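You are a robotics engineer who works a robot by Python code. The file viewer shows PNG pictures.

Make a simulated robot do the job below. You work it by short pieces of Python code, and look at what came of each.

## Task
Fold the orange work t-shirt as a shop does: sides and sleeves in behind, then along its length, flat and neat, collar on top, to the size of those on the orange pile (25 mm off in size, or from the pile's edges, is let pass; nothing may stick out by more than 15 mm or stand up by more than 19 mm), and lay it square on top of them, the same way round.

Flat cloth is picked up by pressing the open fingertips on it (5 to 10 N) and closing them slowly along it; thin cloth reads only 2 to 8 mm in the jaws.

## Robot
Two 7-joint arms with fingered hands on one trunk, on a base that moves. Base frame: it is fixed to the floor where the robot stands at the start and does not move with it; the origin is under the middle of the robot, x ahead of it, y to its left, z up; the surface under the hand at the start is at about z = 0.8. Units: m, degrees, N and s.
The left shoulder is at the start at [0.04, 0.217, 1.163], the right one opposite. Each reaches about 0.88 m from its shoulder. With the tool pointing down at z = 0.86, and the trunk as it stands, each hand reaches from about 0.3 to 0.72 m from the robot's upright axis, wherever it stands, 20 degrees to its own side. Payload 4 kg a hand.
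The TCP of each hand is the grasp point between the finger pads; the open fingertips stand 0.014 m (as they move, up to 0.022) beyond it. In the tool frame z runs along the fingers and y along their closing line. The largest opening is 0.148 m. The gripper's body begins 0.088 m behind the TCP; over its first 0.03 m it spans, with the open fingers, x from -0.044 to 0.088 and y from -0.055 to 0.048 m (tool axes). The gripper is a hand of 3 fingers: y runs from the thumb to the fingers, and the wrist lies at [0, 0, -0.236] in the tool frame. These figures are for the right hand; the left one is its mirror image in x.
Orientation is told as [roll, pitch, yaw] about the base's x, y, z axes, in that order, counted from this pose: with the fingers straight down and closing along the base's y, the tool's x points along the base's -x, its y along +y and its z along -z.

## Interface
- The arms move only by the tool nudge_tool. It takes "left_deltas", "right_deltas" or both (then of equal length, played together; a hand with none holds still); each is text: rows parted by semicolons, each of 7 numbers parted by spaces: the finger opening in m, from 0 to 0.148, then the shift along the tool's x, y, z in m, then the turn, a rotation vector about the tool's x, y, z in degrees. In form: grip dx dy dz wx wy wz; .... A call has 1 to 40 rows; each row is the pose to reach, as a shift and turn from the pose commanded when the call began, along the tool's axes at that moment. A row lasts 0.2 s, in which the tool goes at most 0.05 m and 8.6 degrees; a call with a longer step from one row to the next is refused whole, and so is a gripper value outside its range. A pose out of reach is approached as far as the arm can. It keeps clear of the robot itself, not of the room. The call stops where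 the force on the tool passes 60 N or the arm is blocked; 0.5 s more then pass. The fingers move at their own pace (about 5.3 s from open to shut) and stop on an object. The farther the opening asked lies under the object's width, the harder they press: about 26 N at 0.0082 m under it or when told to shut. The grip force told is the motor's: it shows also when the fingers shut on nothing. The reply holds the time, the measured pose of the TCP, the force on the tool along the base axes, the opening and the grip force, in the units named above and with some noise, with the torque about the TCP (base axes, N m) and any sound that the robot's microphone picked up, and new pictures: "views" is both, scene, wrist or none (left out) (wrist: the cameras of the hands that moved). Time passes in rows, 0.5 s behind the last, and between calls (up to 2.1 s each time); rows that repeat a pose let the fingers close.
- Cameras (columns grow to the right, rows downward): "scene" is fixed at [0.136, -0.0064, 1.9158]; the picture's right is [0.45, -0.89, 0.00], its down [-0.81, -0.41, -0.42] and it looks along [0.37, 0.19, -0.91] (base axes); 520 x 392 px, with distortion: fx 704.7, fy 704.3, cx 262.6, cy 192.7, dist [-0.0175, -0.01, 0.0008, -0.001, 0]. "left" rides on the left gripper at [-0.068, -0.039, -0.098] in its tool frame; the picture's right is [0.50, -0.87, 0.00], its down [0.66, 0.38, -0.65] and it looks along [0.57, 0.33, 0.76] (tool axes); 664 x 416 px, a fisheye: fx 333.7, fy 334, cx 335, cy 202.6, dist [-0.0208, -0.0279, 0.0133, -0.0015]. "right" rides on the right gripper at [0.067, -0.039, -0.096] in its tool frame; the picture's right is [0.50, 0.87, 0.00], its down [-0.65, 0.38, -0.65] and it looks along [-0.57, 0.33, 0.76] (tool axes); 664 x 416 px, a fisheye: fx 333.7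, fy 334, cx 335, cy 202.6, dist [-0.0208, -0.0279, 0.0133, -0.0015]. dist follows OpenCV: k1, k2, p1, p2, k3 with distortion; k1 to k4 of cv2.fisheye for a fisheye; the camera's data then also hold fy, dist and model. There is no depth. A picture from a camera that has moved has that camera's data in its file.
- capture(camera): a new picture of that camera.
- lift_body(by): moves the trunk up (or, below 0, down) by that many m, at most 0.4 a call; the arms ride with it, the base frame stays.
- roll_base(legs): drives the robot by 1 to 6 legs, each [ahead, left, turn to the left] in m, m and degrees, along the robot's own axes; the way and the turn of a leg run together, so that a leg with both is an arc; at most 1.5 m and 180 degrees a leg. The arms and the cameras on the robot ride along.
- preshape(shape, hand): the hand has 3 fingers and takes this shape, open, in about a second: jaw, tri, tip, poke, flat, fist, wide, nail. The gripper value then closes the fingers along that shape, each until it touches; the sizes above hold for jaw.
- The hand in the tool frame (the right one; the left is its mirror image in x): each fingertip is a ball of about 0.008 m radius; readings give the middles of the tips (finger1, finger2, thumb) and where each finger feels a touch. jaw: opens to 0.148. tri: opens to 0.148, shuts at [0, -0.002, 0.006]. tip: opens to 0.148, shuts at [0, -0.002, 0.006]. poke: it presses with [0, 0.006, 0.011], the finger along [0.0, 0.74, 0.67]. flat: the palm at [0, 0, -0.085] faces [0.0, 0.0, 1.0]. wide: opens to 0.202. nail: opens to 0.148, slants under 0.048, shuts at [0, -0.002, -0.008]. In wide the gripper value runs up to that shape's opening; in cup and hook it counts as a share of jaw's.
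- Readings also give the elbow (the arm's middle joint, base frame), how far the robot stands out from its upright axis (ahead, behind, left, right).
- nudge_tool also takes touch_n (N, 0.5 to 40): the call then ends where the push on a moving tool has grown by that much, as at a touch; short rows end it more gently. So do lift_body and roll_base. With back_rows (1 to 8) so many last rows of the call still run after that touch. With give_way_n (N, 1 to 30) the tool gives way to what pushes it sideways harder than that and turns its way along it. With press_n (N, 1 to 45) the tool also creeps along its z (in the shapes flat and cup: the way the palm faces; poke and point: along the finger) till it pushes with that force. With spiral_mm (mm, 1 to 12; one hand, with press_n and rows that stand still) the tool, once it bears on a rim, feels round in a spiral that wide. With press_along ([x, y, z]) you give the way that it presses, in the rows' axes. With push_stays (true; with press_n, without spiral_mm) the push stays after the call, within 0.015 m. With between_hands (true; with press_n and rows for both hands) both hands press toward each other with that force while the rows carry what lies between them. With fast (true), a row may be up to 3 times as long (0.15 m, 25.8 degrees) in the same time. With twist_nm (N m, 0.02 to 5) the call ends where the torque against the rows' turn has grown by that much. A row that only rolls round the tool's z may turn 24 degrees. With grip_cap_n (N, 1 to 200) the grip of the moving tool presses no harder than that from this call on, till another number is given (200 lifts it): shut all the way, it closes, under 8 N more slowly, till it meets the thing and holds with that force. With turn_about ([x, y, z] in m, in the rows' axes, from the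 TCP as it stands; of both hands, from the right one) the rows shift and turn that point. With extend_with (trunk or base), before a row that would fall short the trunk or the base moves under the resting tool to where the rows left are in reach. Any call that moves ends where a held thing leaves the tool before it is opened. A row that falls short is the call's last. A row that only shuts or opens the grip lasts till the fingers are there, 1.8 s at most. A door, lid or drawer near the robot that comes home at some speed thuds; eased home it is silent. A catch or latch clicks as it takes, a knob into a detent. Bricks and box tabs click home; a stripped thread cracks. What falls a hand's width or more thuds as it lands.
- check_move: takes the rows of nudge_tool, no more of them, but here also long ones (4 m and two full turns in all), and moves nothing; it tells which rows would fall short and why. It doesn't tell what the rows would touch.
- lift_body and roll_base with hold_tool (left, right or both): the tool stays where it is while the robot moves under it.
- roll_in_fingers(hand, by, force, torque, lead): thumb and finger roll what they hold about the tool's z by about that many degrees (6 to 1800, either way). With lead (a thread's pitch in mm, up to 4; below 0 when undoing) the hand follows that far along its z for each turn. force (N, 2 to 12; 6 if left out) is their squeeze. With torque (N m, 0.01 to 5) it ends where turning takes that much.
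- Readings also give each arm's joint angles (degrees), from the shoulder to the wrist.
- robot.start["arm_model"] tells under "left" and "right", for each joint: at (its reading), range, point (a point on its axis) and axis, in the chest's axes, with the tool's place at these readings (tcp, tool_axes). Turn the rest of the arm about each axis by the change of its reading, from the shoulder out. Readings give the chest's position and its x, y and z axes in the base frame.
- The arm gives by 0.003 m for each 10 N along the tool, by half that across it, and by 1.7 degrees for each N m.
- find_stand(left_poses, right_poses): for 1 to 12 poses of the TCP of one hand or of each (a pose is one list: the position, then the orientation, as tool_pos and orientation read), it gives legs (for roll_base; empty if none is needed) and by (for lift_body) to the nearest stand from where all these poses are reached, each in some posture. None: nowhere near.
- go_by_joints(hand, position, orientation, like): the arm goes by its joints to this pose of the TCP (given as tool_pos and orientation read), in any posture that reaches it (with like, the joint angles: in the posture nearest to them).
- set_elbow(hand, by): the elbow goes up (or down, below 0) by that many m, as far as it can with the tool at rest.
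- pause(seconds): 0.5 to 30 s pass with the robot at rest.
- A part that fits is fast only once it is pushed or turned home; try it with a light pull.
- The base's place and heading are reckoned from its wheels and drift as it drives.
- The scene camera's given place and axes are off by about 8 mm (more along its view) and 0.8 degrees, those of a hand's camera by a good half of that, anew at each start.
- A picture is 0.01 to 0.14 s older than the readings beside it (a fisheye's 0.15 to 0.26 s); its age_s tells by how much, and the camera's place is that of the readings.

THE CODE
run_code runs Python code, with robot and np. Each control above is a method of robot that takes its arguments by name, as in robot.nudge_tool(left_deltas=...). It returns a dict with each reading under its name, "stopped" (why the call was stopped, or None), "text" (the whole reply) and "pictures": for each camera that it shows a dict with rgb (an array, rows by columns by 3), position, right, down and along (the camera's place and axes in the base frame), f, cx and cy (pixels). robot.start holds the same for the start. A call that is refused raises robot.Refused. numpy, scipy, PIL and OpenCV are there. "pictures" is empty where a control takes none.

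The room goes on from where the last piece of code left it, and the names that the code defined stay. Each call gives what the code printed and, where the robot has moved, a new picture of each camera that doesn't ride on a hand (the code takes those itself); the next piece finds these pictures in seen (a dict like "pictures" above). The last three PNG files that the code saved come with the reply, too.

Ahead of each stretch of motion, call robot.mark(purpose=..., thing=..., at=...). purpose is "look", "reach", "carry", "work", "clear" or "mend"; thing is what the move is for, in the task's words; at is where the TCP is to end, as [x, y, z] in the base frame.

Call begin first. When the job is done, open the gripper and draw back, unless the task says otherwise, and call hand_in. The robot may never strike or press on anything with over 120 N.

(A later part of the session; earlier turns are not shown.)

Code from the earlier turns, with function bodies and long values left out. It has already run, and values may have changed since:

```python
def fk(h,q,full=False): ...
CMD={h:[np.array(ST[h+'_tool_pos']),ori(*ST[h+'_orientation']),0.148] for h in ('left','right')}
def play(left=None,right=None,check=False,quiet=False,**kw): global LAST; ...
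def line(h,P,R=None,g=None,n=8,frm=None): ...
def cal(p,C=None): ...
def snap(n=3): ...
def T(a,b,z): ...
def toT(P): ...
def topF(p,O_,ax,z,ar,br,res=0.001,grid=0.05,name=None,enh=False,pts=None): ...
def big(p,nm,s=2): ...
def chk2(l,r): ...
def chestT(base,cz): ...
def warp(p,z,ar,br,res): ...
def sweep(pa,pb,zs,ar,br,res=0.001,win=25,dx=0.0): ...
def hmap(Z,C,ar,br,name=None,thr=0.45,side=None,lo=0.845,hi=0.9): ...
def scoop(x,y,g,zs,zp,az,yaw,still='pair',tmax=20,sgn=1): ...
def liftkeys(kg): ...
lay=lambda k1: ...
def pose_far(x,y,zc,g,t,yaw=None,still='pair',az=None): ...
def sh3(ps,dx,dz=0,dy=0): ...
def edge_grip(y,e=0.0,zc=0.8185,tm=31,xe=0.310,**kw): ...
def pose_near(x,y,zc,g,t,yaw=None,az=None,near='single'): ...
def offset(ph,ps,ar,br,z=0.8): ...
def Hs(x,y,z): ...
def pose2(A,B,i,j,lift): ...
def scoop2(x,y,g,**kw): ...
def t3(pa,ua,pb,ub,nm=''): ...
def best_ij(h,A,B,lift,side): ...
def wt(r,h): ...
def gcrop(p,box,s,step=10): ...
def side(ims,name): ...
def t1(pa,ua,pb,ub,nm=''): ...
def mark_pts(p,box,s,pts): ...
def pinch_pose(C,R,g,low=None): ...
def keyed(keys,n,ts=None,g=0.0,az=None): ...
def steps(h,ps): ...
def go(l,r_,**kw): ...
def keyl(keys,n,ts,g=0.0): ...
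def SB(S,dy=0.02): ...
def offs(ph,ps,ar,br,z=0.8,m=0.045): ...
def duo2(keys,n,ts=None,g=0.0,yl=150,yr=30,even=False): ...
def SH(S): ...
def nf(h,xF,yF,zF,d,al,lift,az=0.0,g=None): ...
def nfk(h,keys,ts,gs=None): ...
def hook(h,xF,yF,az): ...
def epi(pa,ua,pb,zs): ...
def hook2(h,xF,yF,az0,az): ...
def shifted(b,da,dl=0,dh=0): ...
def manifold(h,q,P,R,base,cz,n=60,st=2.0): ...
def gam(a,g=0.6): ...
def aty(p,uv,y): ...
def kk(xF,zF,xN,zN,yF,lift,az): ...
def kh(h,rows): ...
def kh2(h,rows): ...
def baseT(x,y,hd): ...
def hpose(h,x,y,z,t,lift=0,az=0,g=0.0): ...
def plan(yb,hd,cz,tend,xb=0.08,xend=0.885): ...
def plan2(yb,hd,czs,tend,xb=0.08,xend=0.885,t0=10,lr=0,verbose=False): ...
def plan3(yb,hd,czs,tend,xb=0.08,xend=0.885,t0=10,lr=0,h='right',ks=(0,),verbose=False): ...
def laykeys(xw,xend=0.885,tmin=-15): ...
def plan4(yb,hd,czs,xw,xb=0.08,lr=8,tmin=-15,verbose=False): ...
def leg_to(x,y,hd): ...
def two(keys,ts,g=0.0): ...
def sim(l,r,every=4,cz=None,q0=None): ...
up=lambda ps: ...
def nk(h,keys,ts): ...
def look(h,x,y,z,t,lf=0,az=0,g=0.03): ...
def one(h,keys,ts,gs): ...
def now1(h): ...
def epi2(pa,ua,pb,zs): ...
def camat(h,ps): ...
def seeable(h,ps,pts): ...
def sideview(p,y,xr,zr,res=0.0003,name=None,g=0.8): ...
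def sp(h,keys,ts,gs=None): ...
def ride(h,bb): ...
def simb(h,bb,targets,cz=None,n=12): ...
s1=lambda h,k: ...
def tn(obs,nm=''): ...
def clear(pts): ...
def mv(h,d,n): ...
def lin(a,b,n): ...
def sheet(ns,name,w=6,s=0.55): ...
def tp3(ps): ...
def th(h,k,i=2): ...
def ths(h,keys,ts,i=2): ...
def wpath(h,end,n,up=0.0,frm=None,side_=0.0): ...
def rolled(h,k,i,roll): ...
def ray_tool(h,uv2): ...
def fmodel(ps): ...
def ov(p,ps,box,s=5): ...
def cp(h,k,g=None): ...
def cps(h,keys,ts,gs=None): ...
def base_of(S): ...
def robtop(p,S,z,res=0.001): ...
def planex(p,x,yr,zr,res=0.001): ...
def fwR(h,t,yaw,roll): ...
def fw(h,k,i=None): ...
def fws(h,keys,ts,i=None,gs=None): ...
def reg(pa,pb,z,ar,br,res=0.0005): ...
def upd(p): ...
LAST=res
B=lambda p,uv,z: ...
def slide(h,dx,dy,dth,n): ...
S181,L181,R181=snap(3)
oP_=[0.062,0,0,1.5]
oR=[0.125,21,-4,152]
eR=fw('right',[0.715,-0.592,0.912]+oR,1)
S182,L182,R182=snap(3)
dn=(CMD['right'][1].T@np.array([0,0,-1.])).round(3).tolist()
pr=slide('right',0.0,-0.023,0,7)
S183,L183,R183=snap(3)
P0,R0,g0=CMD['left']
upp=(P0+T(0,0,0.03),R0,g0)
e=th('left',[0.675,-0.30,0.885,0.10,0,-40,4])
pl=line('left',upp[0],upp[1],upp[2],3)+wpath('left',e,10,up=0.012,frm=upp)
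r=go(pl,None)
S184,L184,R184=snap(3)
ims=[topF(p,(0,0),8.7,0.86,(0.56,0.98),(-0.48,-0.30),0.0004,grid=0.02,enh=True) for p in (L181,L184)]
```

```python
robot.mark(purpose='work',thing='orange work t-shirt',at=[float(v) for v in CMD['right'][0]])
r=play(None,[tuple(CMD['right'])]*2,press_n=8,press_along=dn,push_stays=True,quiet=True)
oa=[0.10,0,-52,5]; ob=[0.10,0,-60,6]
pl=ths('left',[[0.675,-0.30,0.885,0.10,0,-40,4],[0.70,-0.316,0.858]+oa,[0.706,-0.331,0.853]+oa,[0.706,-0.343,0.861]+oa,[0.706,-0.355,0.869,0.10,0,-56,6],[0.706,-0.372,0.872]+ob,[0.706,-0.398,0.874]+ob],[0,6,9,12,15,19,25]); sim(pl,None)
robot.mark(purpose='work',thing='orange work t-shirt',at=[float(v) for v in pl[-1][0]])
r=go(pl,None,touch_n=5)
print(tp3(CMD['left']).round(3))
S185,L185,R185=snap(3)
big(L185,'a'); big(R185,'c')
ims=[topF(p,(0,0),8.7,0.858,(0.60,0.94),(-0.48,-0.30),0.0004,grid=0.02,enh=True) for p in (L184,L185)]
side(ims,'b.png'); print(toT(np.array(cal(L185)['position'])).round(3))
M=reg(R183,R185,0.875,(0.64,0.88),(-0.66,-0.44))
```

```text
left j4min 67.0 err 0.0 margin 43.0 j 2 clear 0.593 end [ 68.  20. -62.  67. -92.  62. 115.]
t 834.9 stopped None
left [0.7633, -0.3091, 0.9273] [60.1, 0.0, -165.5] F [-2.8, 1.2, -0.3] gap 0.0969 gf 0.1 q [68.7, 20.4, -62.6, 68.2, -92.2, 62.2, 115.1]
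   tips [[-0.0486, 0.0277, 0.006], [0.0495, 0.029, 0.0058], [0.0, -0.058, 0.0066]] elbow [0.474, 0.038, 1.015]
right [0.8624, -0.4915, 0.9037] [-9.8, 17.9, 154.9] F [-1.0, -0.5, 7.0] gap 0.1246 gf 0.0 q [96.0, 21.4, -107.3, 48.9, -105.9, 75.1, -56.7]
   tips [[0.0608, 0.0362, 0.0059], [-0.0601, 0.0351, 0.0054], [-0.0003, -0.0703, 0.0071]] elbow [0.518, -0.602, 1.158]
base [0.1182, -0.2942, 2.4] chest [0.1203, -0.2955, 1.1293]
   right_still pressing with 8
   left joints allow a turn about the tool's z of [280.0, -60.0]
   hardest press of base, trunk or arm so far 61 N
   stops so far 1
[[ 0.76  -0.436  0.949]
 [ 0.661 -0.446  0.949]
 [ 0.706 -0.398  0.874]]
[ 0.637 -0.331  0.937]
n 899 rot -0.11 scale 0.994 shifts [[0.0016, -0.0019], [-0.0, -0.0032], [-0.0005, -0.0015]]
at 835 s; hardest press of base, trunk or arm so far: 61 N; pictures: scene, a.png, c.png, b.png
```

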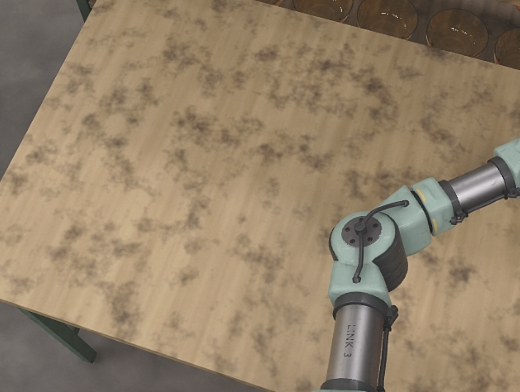

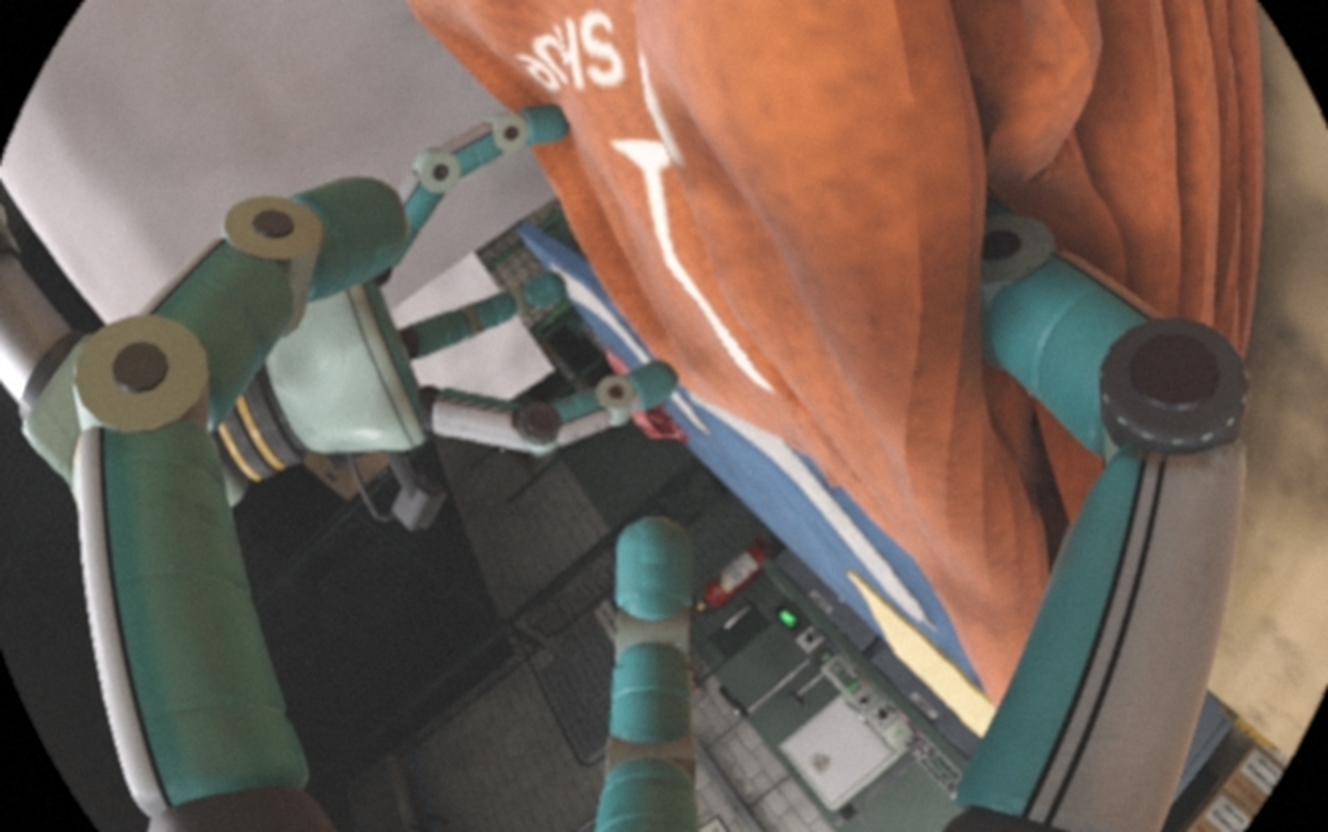

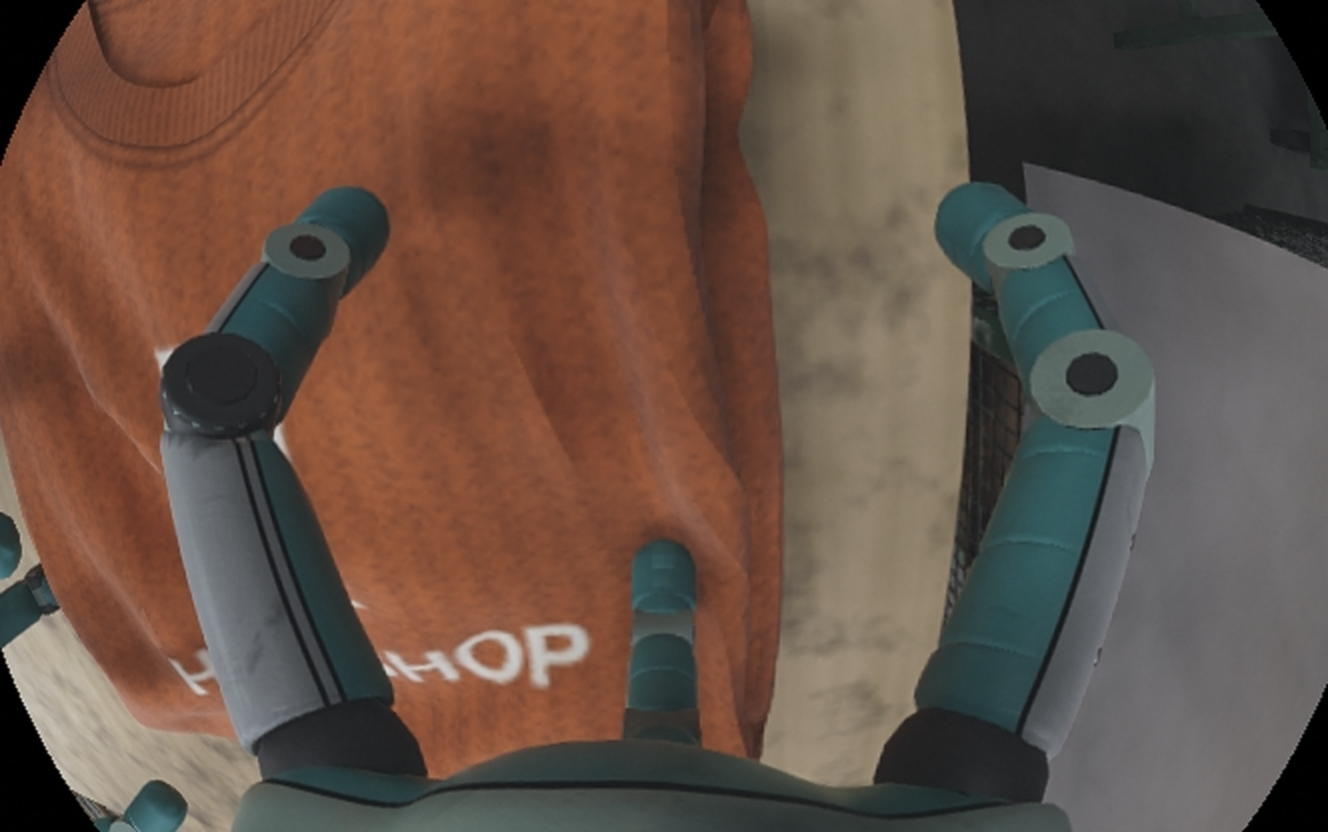

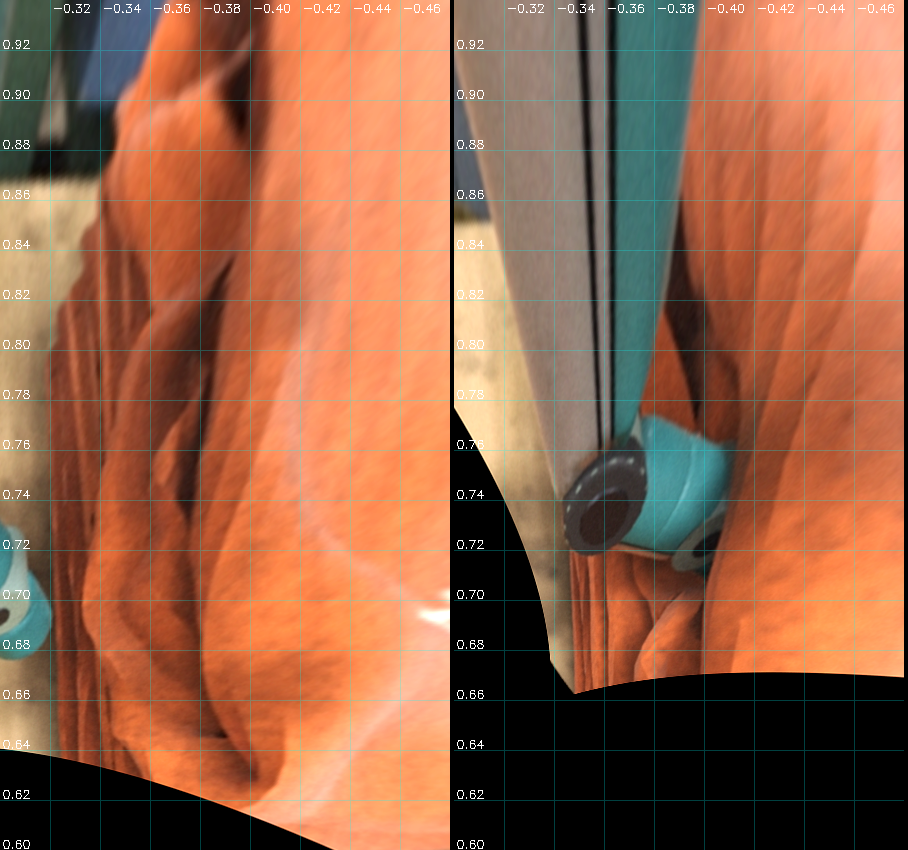

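```python
pl=ths('left',[[0.706,-0.398,0.874]+ob,[0.706,-0.398,0.860]+ob],[0,5])
robot.mark(purpose='work',thing='orange work t-shirt',at=[float(v) for v in pl[-1][0]])
r=go(pl,None,touch_n=9,quiet=True); print(r['stopped'],r['left_ft_force']); c=tp3(CMD['left'])[2]; print(c.round(4))
oc=[0.10,0,-50,8]
pl=ths('left',[list(c)+ob,[0.706,-0.396,0.879]+ob,[0.706,-0.37,0.882]+ob,[0.706,-0.335,0.884,0.10,0,-56,6],[0.715,-0.31,0.888]+oc],[0,3,6,10,13]); sim(pl,None)
robot.mark(purpose='clear',thing='orange work t-shirt',at=[float(v) for v in pl[-1][0]])
r=go(pl,None)
S186,L186,R186=snap(3)
big(L186,'a')
ims=[topF(p,(0,0),8.7,0.858,(0.60,0.94),(-0.48,-0.30),0.0004,grid=0.02,enh=True) for p in (L184,L186)]
side(ims,'b.png'); print(toT(np.array(cal(L186)['position'])).round(3))
sideview(L186,-0.36,(0.60,0.95),(0.80,0.93),0.0003,'c.png');
```

```text
None [-2.8, 2.6, 6.7]
[ 0.706 -0.398  0.86 ]
left j4min 67.0 err 0.0 margin 43.0 j 2 clear 0.594 end [ 74.  27. -67.  70. -95.  71. 116.]
t 839.9 stopped None
left [0.7627, -0.2286, 0.9363] [50.2, 0.1, -163.5] F [-2.7, 0.2, -0.7] gap 0.0997 gf 0.0 q [74.9, 28.0, -67.5, 70.6, -95.1, 70.7, 116.6]
   tips [[-0.0486, 0.0277, 0.006], [0.0495, 0.029, 0.0058], [0.0001, -0.0577, 0.0064]] elbow [0.466, 0.083, 1.054]
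right [0.8625, -0.4916, 0.904] [-9.8, 18.0, 154.9] F [-0.8, -0.6, 8.3] gap 0.1252 gf 0.1 q [96.0, 21.4, -107.4, 48.9, -105.9, 75.1, -56.7]
   tips [[0.0608, 0.0362, 0.0059], [-0.0601, 0.0351, 0.0054], [-0.0003, -0.0703, 0.0071]] elbow [0.518, -0.603, 1.158]
base [0.1182, -0.2942, 2.4] chest [0.1204, -0.2953, 1.1294]
   right_still pressing with 8
   left joints allow a turn about the tool's z of [280.0, -60.0]
   hardest press of base, trunk or arm so far 61 N
   stops so far 1
[ 0.645 -0.257  0.962]
at 841 s; hardest press of base, trunk or arm so far: 61 N; pictures: scene, a.png, b.png, c.png
```

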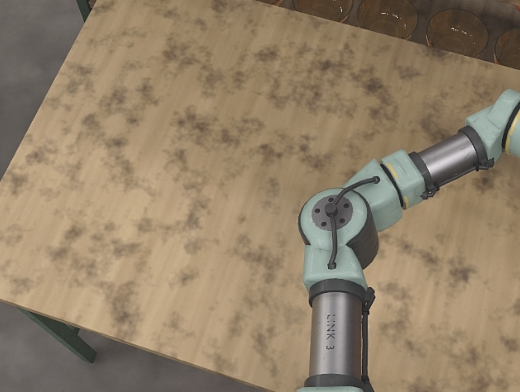

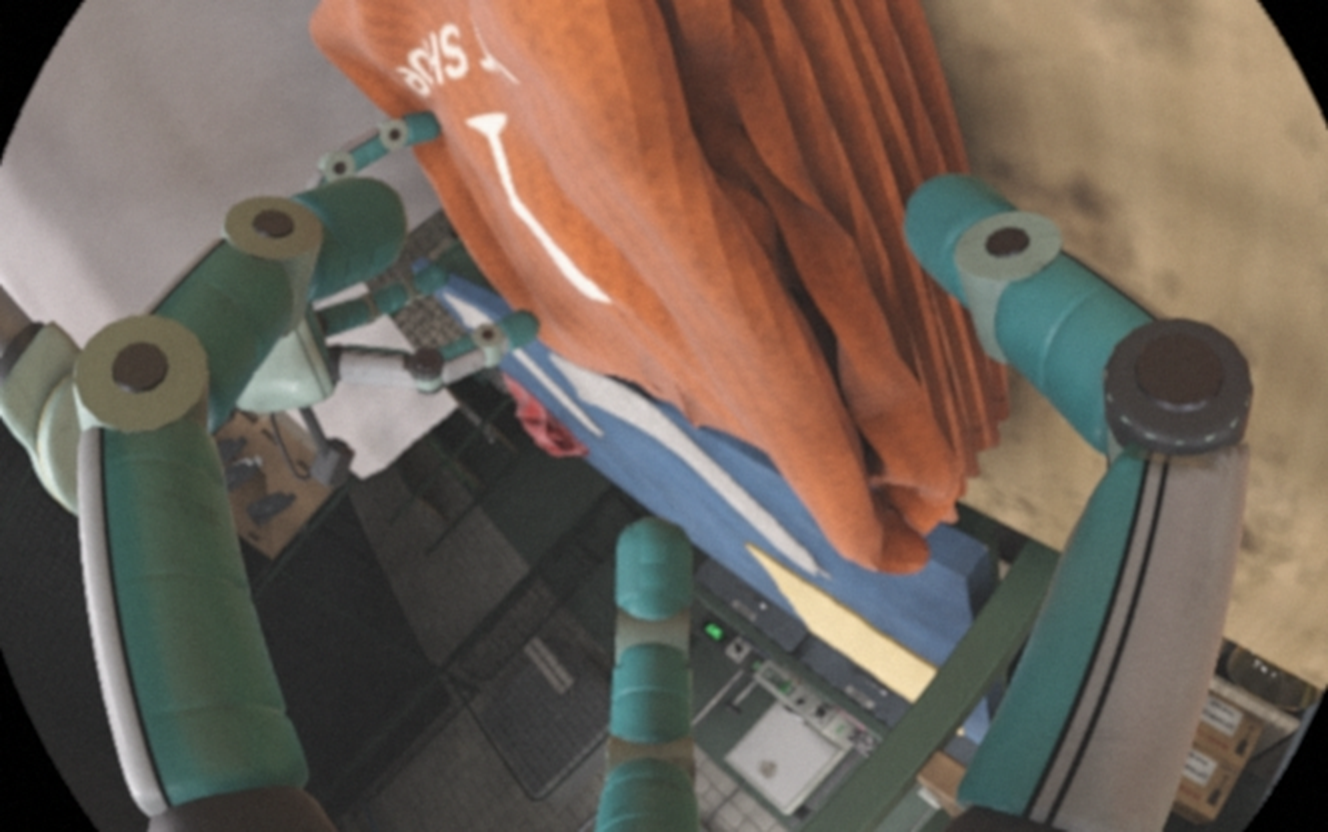

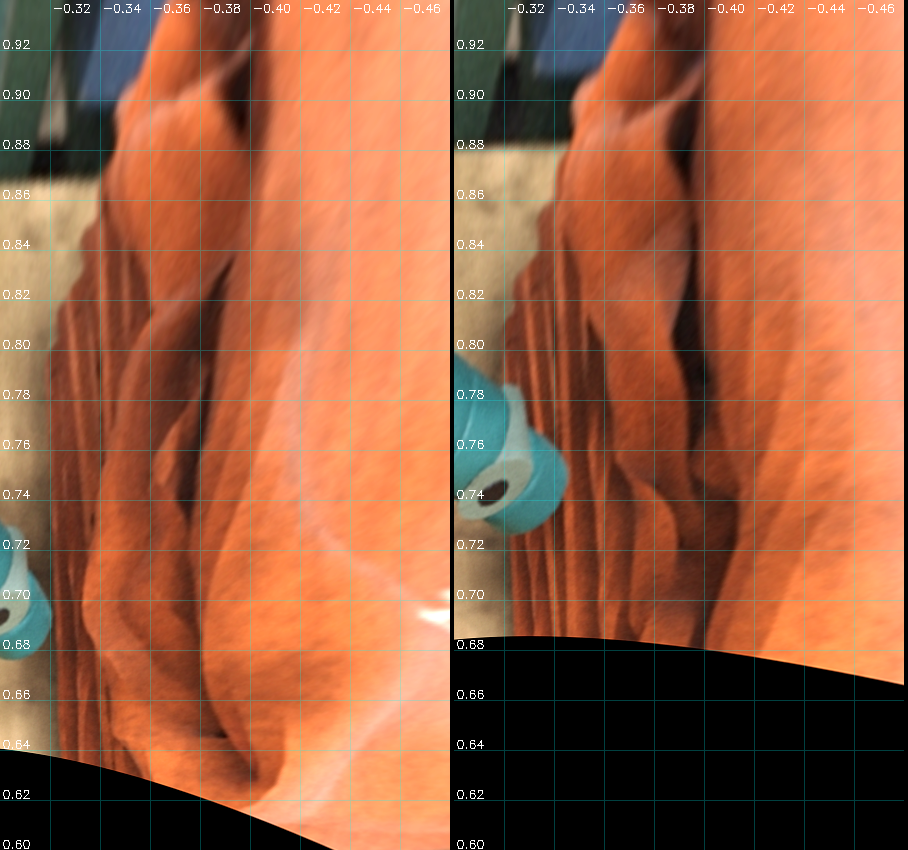

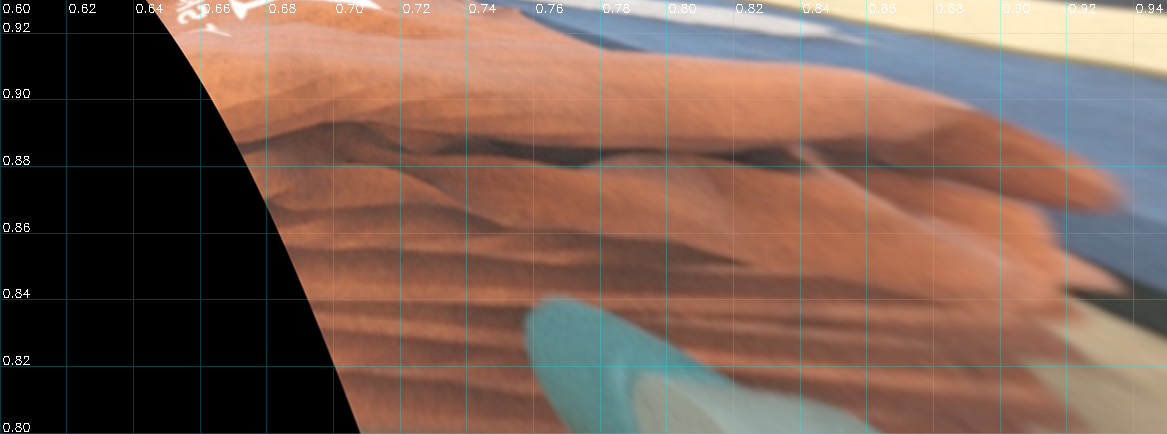

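```python
for az in (24,30,36):
    oa=[0.10,0,-54,az]; ob=[0.10,0,-60,az]
    pl=ths('left',[[0.715,-0.31,0.888]+oc,[0.79,-0.308,0.875,0.10,0,-52,(8+az)/2],[0.852,-0.318,0.857]+oa,[0.858,-0.333,0.853]+oa,[0.858,-0.344,0.860]+oa,[0.858,-0.356,0.868,0.10,0,-57,az],[0.858,-0.37,0.870]+ob,[0.858,-0.388,0.871]+ob],[0,6,12,15,18,21,24,28]); sim(pl,None); print(steps('left',pl))
```

```text
left j4min -11853.0 err 1.2479 margin -22637.0 j 7 clear 0.257 end [  3938.   7656.  -9661. -11853.  20386. -14756.  22809.]
(np.float64(0.0143), np.float64(1.79))
left j4min -267.0 err 1.1529 margin -43547.0 j 1 clear 0.102 end [ 38698.   -475.   5174.   5423.  17377. -14401.  10602.]
(np.float64(0.0145), np.float64(2.43))
left j4min 22.0 err 0.0 margin 20.0 j 4 clear 0.57 end [ 76.   4. -60.  28. -96.  47. 122.]
(np.float64(0.0148), np.float64(3.08))
at 841 s; hardest press of base, trunk or arm so far: 61 N; pictures: none, as the robot has not moved
```

```python
az=40
oa=[0.10,0,-54,az]; ob=[0.10,0,-60,az]
pl=ths('left',[[0.715,-0.31,0.888]+oc,[0.79,-0.308,0.875,0.10,0,-52,(8+az)/2],[0.852,-0.318,0.857]+oa,[0.858,-0.333,0.853]+oa,[0.858,-0.344,0.860]+oa,[0.858,-0.356,0.868,0.10,0,-57,az],[0.858,-0.37,0.870]+ob,[0.858,-0.386,0.871]+ob],[0,6,12,15,18,21,24,28]); sim(pl,None); print(tp3(pl[-1]).round(3))
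robot.mark(purpose='reach',thing='orange work t-shirt',at=[float(v) for v in pl[11][0]])
r=go(pl[:12],None,quiet=True)
S187,L187,R187=snap(2)
robot.mark(purpose='work',thing='orange work t-shirt',at=[float(v) for v in pl[-1][0]])
big(L187,'a')
ims=[topF(p,(0,0),8.7,0.858,(0.78,0.96),(-0.44,-0.29),0.0003,grid=0.02,enh=True) for p in (L186,L187)]
side(ims,'b.png'); print(toT(np.array(cal(L187)['position'])).round(3)); plrest=pl[12:]
```

```text
left j4min 32.0 err 0.0 margin 29.0 j 2 clear 0.564 end [  74.    6.  -62.   36. -104.   42.  137.]
[[ 0.924 -0.387  0.946]
 [ 0.847 -0.451  0.946]
 [ 0.858 -0.386  0.871]]
[ 0.763 -0.306  0.927]
at 845 s; hardest press of base, trunk or arm so far: 61 N; pictures: scene, a.png, b.png
```

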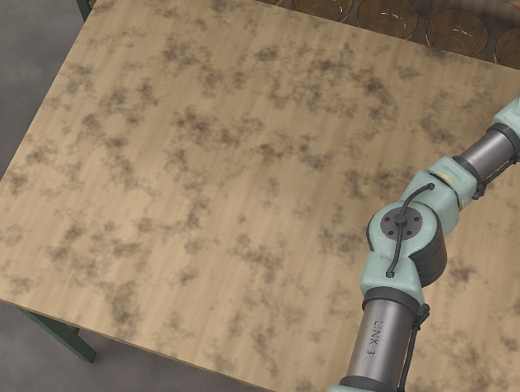

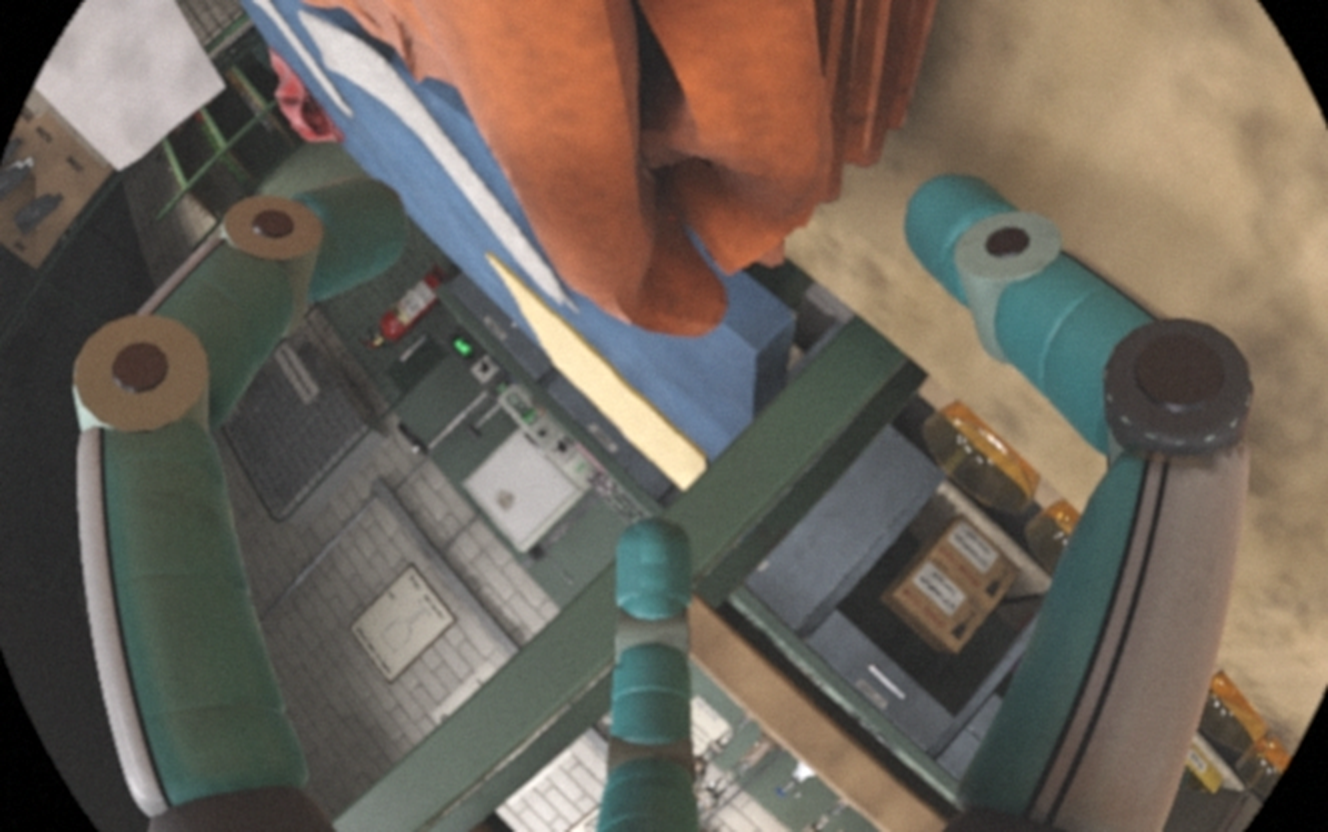

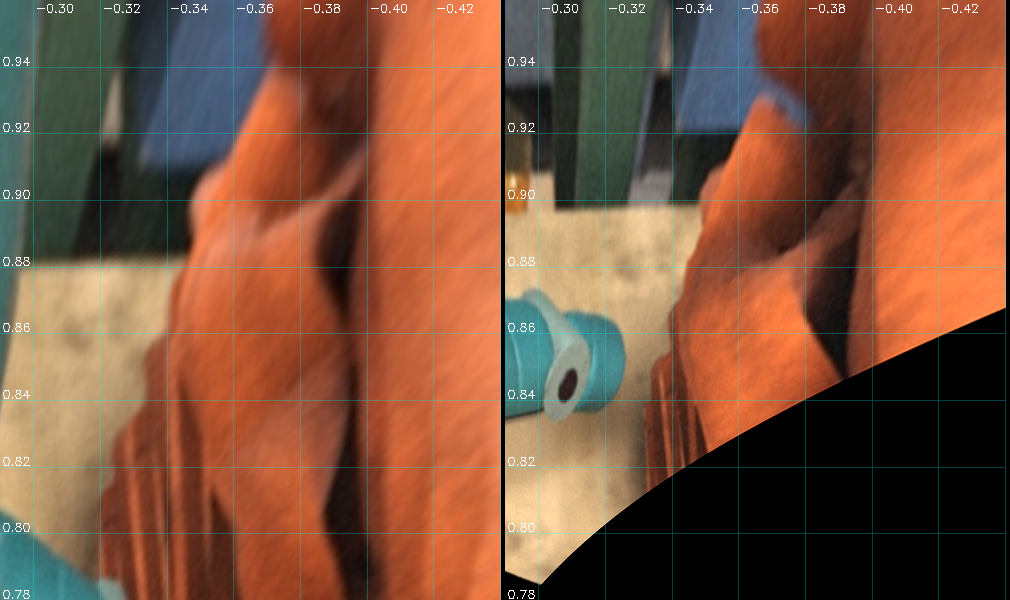

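```python
def patkeys(pts,zh=0.908,n=(3,4,1,3)):
    keys=[];ts=[];t=0
    for (x,y,z,o_) in pts:
        t+=n[0]; keys.append([x,y,zh]+o_); ts.append(t)
        t+=n[1]; keys.append([x,y,z]+o_); ts.append(t)
        t+=n[2]; keys.append([x,y,z]+o_); ts.append(t)
        t+=n[3]; keys.append([x,y,zh-0.006]+o_); ts.append(t)
    return keys,ts
oo=lambda az:[0.10,0,-56,az]
k,t=patkeys([(0.882,-0.374,0.866,oo(44)),(0.828,-0.378,0.868,oo(36)),(0.775,-0.383,0.868,oo(26))])
keys=[[0.852,-0.318,0.857]+oa,[0.86,-0.33,0.90]+oo(41)]+k; ts=[0,4]+[v+5 for v in t]
pl=ths('left',keys,ts); sim(pl,None); print(len(pl),steps('left',pl)); print(chk2(pl,None))
```

```text
left j4min -1229.0 err 1.3621 margin -30159.0 j 4 clear 0.365 end [-12147.   7887.  -8892.  30302.  -5775.  15385.  10010.]
38 (np.float64(0.0278), np.float64(4.81))
left hand would fall short: row 8, 9, 10, 11, 12, 13, 14, 15, 16 (row 8: the arm is stretched; short by 0.007 m and 0.0 degrees; another posture of the arm reaches the last pose; with extend_with the robot looks for a place from which the rows are in reach)
at 845 s; hardest press of base, trunk or arm so far: 61 N; pictures: scene
```

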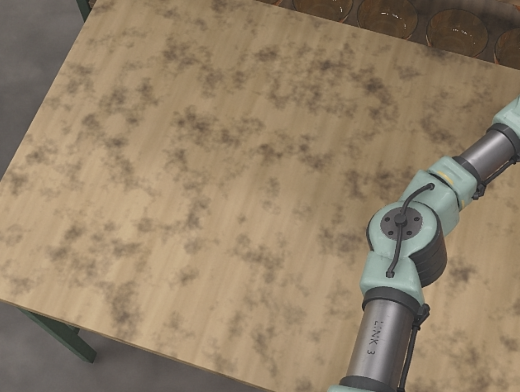

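```python
for az,lf,al,x in ((52,-56,0,0.88),(52,-60,0,0.88),(48,-60,10,0.88),(56,-60,0,0.885),(50,-58,6,0.878)):
    o1=[0.10,al,lf,az]
    k,t=patkeys([(x,-0.374,0.866,o1),(0.828,-0.378,0.868,oo(38)),(0.775,-0.383,0.868,oo(26))])
    keys=[[0.852,-0.318,0.857]+oa,[0.858,-0.33,0.90,0.10,al/2,lf,(az+40)/2]]+k; ts=[0,4]+[v+5 for v in t]
    pl=ths('left',keys,ts); print(az,lf,al,x); sim(pl,None); print(tp3(pl[12]).round(3).tolist())
```

```text
52 -56 0 0.88
left j4min 25.0 err 0.0 margin 12.0 j 7 clear 0.542 end [  75.   18.  -67.   62. -105.   54.  141.]
[[0.949, -0.365, 0.938], [0.887, -0.443, 0.938], [0.88, -0.374, 0.866]]
52 -60 0 0.88
left j4min 36.0 err 0.0 margin 6.0 j 7 clear 0.549 end [  75.   18.  -67.   62. -105.   54.  141.]
[[0.945, -0.361, 0.941], [0.883, -0.44, 0.941], [0.88, -0.374, 0.866]]
48 -60 10 0.88
left j4min 41.0 err 0.0 margin 6.0 j 7 clear 0.537 end [  75.   18.  -68.   62. -104.   54.  141.]
[[0.936, -0.376, 0.949], [0.87, -0.449, 0.931], [0.88, -0.374, 0.866]]
56 -60 0 0.885
left j4min 35.0 err 0.0 margin -3.0 j 7 clear 0.539 end [  75.   18.  -67.   62. -105.   54.  141.]
[[0.949, -0.357, 0.941], [0.893, -0.44, 0.941], [0.885, -0.374, 0.866]]
50 -58 6 0.878
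left j4min 37.0 err 0.0 margin 6.0 j 7 clear 0.536 end [  75.   18.  -68.   62. -104.   54.  141.]
[[0.94, -0.371, 0.944], [0.876, -0.447, 0.934], [0.878, -0.374, 0.866]]
at 845 s; hardest press of base, trunk or arm so far: 61 N; pictures: none, as the robot has not moved
```

```python
o1=[0.10,0,-57,50]
k,t=patkeys([(0.876,-0.374,0.866,o1),(0.825,-0.378,0.868,oo(38)),(0.772,-0.383,0.868,oo(26))])
keys=[[0.852,-0.318,0.857]+oa,[0.856,-0.33,0.90,0.10,0,-57,46]]+k; ts=[0,4]+[v+5 for v in t]
pl=ths('left',keys,ts); sim(pl,None)
robot.mark(purpose='work',thing='orange work t-shirt',at=[float(v) for v in pl[-1][0]])
r=go(pl,None)
e=th('left',[0.70,-0.33,0.915,0.10,0,-42,6]); pl=wpath('left',e,7)
robot.mark(purpose='reach',thing='orange work t-shirt',at=[float(v) for v in e[0]])
r=go(pl,None,quiet=True)
S188,L188,R188=snap(3)
big(L188,'a'); big(R188,'b'); print(toT(np.array(cal(L188)['position'])).round(3))
ims=[topF(p,(0,0),8.7,z,(0.60,0.96),(-0.50,-0.31),0.0004,grid=0.02,enh=True) for p,z in ((L188,0.858),(L188,0.88))]
side(ims,'c.png')
```

```text
left j4min 30.0 err 0.0 margin 12.0 j 7 clear 0.548 end [  75.   18.  -68.   64. -105.   53.  142.]
t 853.6 stopped None
left [0.8358, -0.2841, 0.9535] [55.9, 0.1, -145.3] F [-1.6, 0.8, -0.9] gap 0.0986 gf 0.1 q [75.5, 18.8, -67.3, 65.0, -106.2, 53.9, 143.4]
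   tips [[-0.0486, 0.0277, 0.006], [0.0495, 0.029, 0.0058], [0.0001, -0.0577, 0.0064]] elbow [0.488, 0.028, 1.052]
right [0.8627, -0.492, 0.9038] [-9.8, 18.0, 155.0] F [-0.3, -1.2, 9.0] gap 0.1249 gf 0.2 q [96.0, 21.5, -107.4, 49.0, -106.0, 75.1, -56.6]
   tips [[0.0608, 0.0362, 0.0059], [-0.0601, 0.0351, 0.0054], [-0.0003, -0.0703, 0.0071]] elbow [0.518, -0.603, 1.158]
base [0.1182, -0.2942, 2.4] chest [0.1206, -0.2957, 1.1294]
   right_still pressing with 8
   left joints allow a turn about the tool's z of [310.0, -30.0]
   hardest press of base, trunk or arm so far 61 N
   stops so far 1
[ 0.633 -0.285  0.998]
at 856 s; hardest press of base, trunk or arm so far: 61 N; pictures: scene, a.png, b.png, c.png
```

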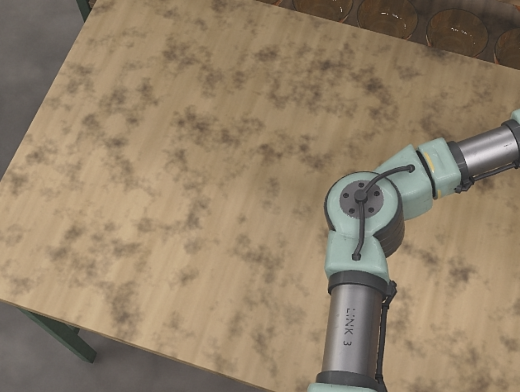

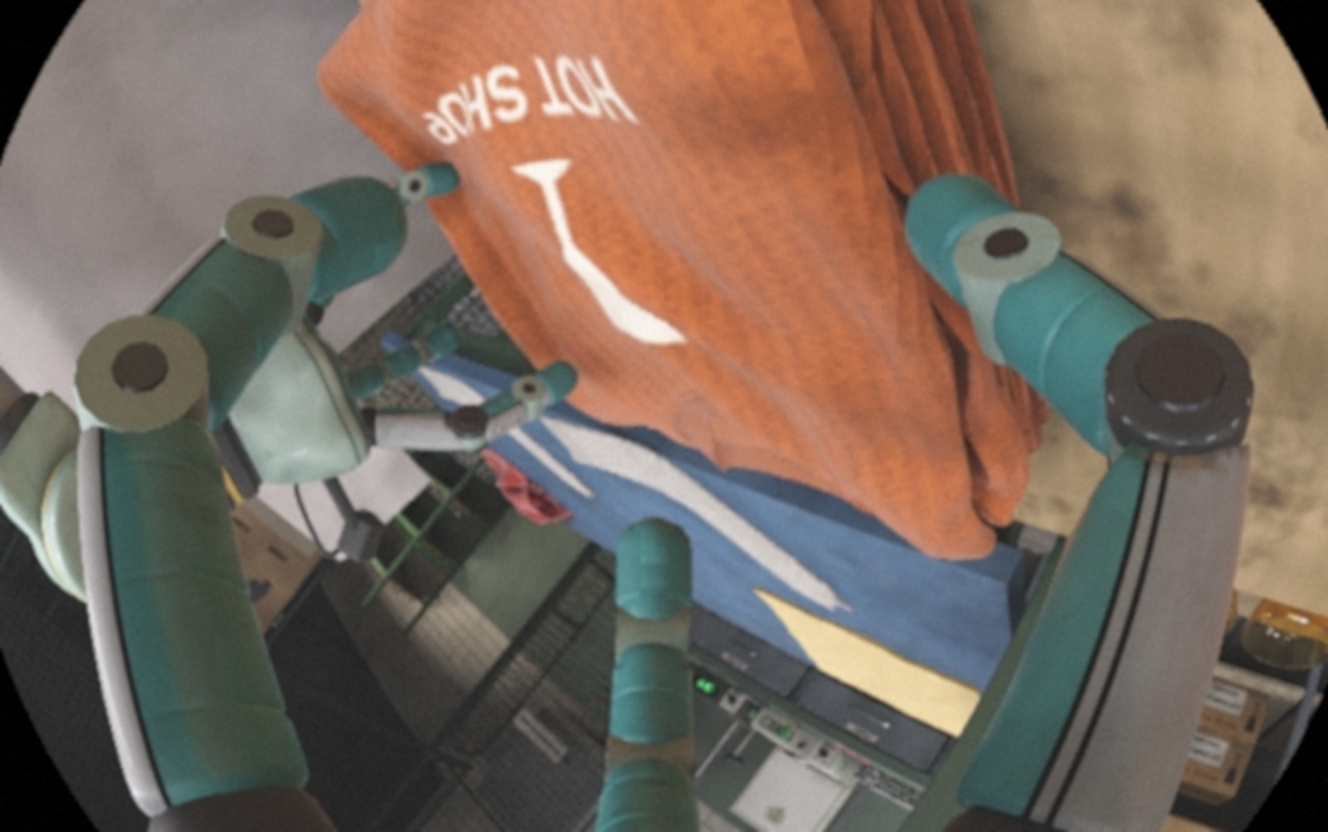

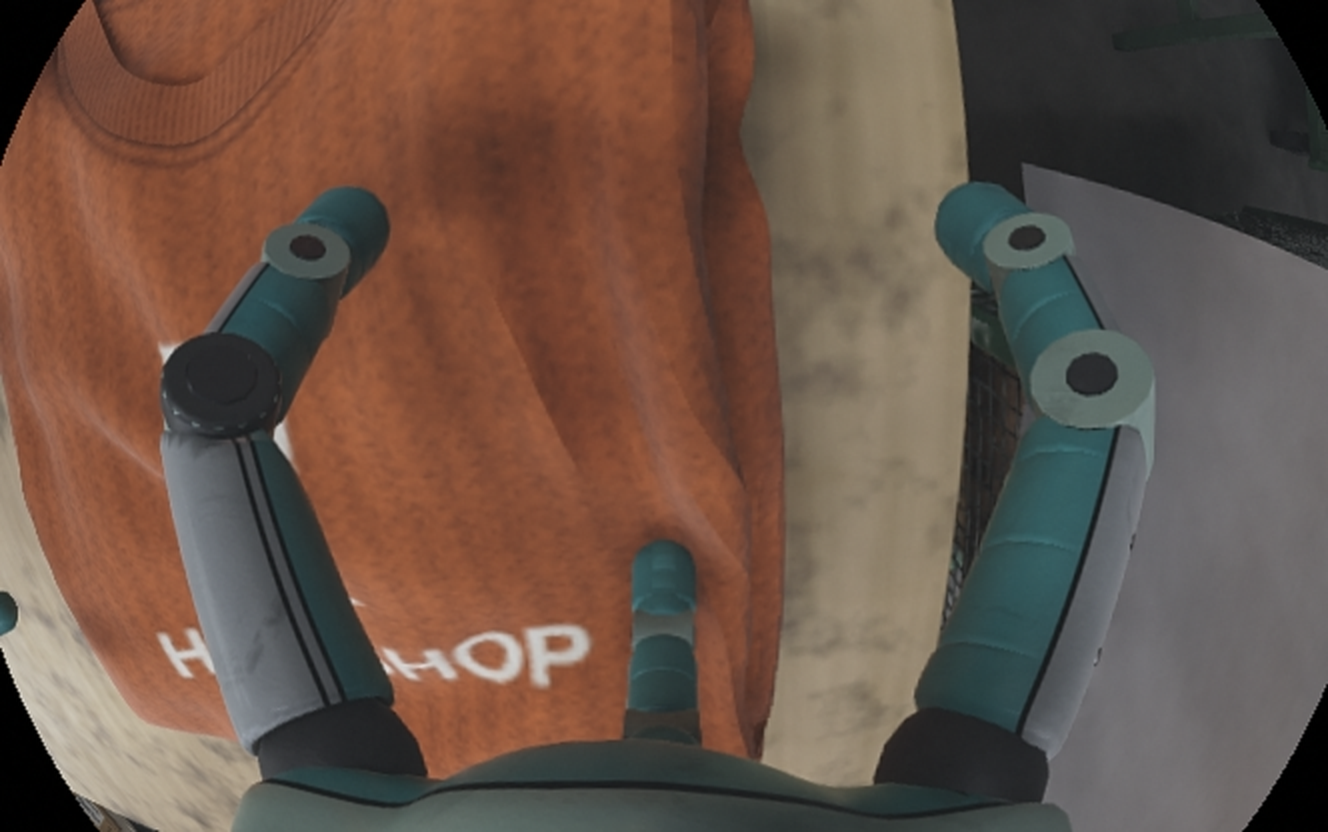

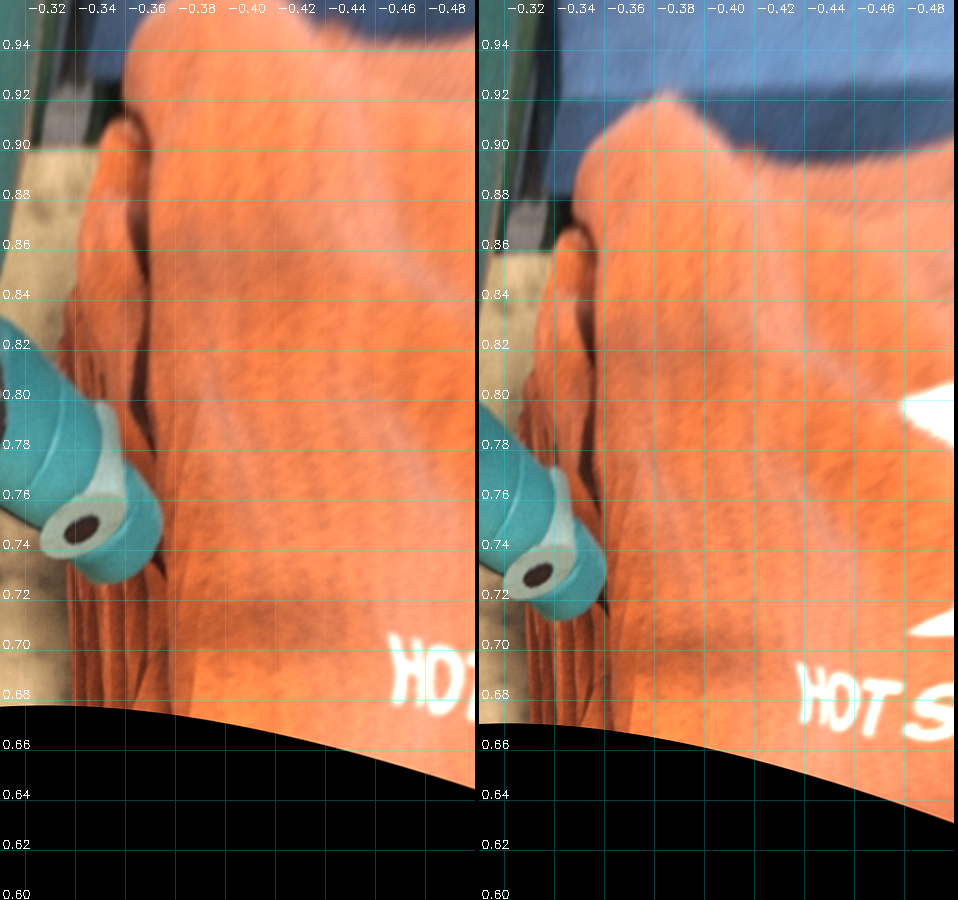

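```python
P0,R0,g0=CMD['right']; upp=(P0+T(0,0,0.04),R0,g0)
for al,az,x in ((0,0,0.705),(2,0,0.71),(0,-6,0.71),(3,-4,0.715)):
    oq=lambda lf:[0.118,al,lf,az]
    e=th('right',[x,-0.672,0.895]+oq(-17))
    pr=line('right',upp[0],upp[1],upp[2],3)+wpath('right',e,22,up=0.02,frm=upp)
    pt=ths('right',[[x,-0.672,0.895]+oq(-17),[x,-0.668,0.855]+oq(-19),[x,-0.655,0.853]+oq(-22),[x,-0.644,0.861]+oq(-25),[x,-0.632,0.869]+oq(-28),[x,-0.615,0.872]+oq(-32),[x,-0.592,0.873]+oq(-38)],[0,6,9,12,15,19,25])
    print(al,az,x,steps('right',pr)); sim(None,pr+pt,every=4); print('min tip z',min(tp3(p)[:,2].min() for p in pr[3:]).round(3),'inner z',[tp3(p)[:2,2].min().round(3) for p in pt[::4]])
```

```text
0 0 0.705 (np.float64(0.0167), np.float64(8.61))
right j4min 30.0 err 0.0 margin 28.0 j 4 clear 0.116 end [ 88.  21. -90.  30. -85. 105.  58.]
[0.14, 0.141, 0.137, 0.132, 0.126, 0.122, 0.119, 0.118, 0.118, 0.117, 0.116, 0.116, 0.116]
min tip z 0.895 inner z [np.float64(0.915), np.float64(0.89), np.float64(0.891), np.float64(0.909), np.float64(0.922), np.float64(0.93), np.float64(0.936)]
2 0 0.71 (np.float64(0.0167), np.float64(8.59))
right j4min 33.0 err 0.0 margin 31.0 j 4 clear 0.11 end [ 87.  23. -89.  33. -85. 101.  60.]
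[0.14, 0.141, 0.136, 0.13, 0.123, 0.117, 0.113, 0.112, 0.112, 0.111, 0.11, 0.111, 0.111]
min tip z 0.895 inner z [np.float64(0.913), np.float64(0.888), np.float64(0.889), np.float64(0.907), np.float64(0.92), np.float64(0.928), np.float64(0.934)]
0 -6 0.71 (np.float64(0.0167), np.float64(8.94))
right j4min 27.0 err 0.0 margin 25.0 j 4 clear 0.108 end [ 87.  23. -88.  35. -85.  98.  68.]
[0.14, 0.141, 0.138, 0.134, 0.13, 0.127, 0.127, 0.126, 0.123, 0.118, 0.114, 0.112, 0.109]
min tip z 0.895 inner z [np.float64(0.915), np.float64(0.89), np.float64(0.891), np.float64(0.909), np.float64(0.922), np.float64(0.93), np.float64(0.936)]
3 -4 0.715 (np.float64(0.0167), np.float64(8.8))
right j4min 35.0 err 0.0 margin 33.0 j 4 clear 0.103 end [ 87.  25. -87.  38. -85.  96.  67.]
[0.14, 0.141, 0.136, 0.13, 0.123, 0.117, 0.114, 0.112, 0.111, 0.108, 0.106, 0.105, 0.103]
min tip z 0.895 inner z [np.float64(0.912), np.float64(0.887), np.float64(0.888), np.float64(0.906), np.float64(0.919), np.float64(0.926), np.float64(0.933)]
at 856 s; hardest press of base, trunk or arm so far: 61 N; pictures: none, as the robot has not moved
```

```python
oq=lambda lf:[0.128,0,lf,0]
x=0.705
e=th('right',[x,-0.675,0.897]+oq(-18))
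pr=line('right',upp[0],upp[1],upp[2],3)+wpath('right',e,24,up=0.02,frm=upp); sim(None,pr,every=4); print(steps('right',pr),e[2])
oh=[0.10,0,-48,6]
pl=ths('left',[[0.70,-0.33,0.915,0.10,0,-42,6],[0.70,-0.33,0.915,0.10,0,-42,6],[0.71,-0.392,0.912]+oh,[0.71,-0.392,0.912]+oh],[0,12,20,27])
robot.mark(purpose='reach',thing='orange work t-shirt',at=[float(v) for v in e[0]])
r=go(pl,pr)
def clr():
    bb=np.array(LAST['robot x, y, heading']); c,Rb=chestT(bb,LAST['chest position'][2]); p,r_,pts=fk('right',np.array(LAST['right_joint angles']),True); P=np.array([toT(c+Rb@q) for q in pts]); return round(float(clear(P)),3)
print('clear',clr())
S189,L189,R189=snap(3)
big(R189,'a'); big(L189,'c'); print(toT(np.array(cal(R189)['position'])).round(3))
ims=[topF(R189,(0,0),8.7,z,(0.56,0.96),(-0.70,-0.52),0.0004,grid=0.02,enh=True) for z in (0.858,0.88)]
side(ims,'b.png')
```

```text
right j4min 32.0 err 0.0 margin 30.0 j 4 clear 0.119 end [  94.   21. -101.   32.  -95.  106.   60.]
[0.14, 0.141, 0.138, 0.133, 0.128, 0.123, 0.12]
(np.float64(0.0167), np.float64(7.91)) 0.13159121620980302
t 862.4 stopped None
left [0.7699, -0.3133, 0.9596] [48.1, -0.1, -165.5] F [-2.2, 0.3, -0.9] gap 0.0986 gf 0.0 q [80.4, 17.4, -71.2, 64.6, -96.7, 70.9, 121.5]
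   tips [[-0.0486, 0.0277, 0.006], [0.0495, 0.029, 0.0058], [0.0001, -0.0577, 0.0064]] elbow [0.496, 0.019, 1.08]
right [0.7889, -0.4938, 0.9196] [18.0, -0.2, 8.7] F [-0.4, 1.8, -0.6] gap 0.131 gf 0.1 q [94.5, 22.6, -100.6, 35.7, -95.2, 103.8, 62.7]
   tips [[0.0641, 0.0366, 0.0062], [-0.0633, 0.0372, 0.0063], [-0.0001, -0.0744, 0.006]] elbow [0.517, -0.609, 1.152]
base [0.1182, -0.2942, 2.4] chest [0.1217, -0.2964, 1.1293]
   left joints allow a turn about the tool's z of [290.0, -50.0]
   right joints allow a turn about the tool's z of [110.0, -230.0]
   hardest press of base, trunk or arm so far 61 N
   stops so far 1
clear 0.113
[ 0.627 -0.677  1.006]
at 862 s; hardest press of base, trunk or arm so far: 61 N; pictures: scene, a.png, c.png, b.png
```

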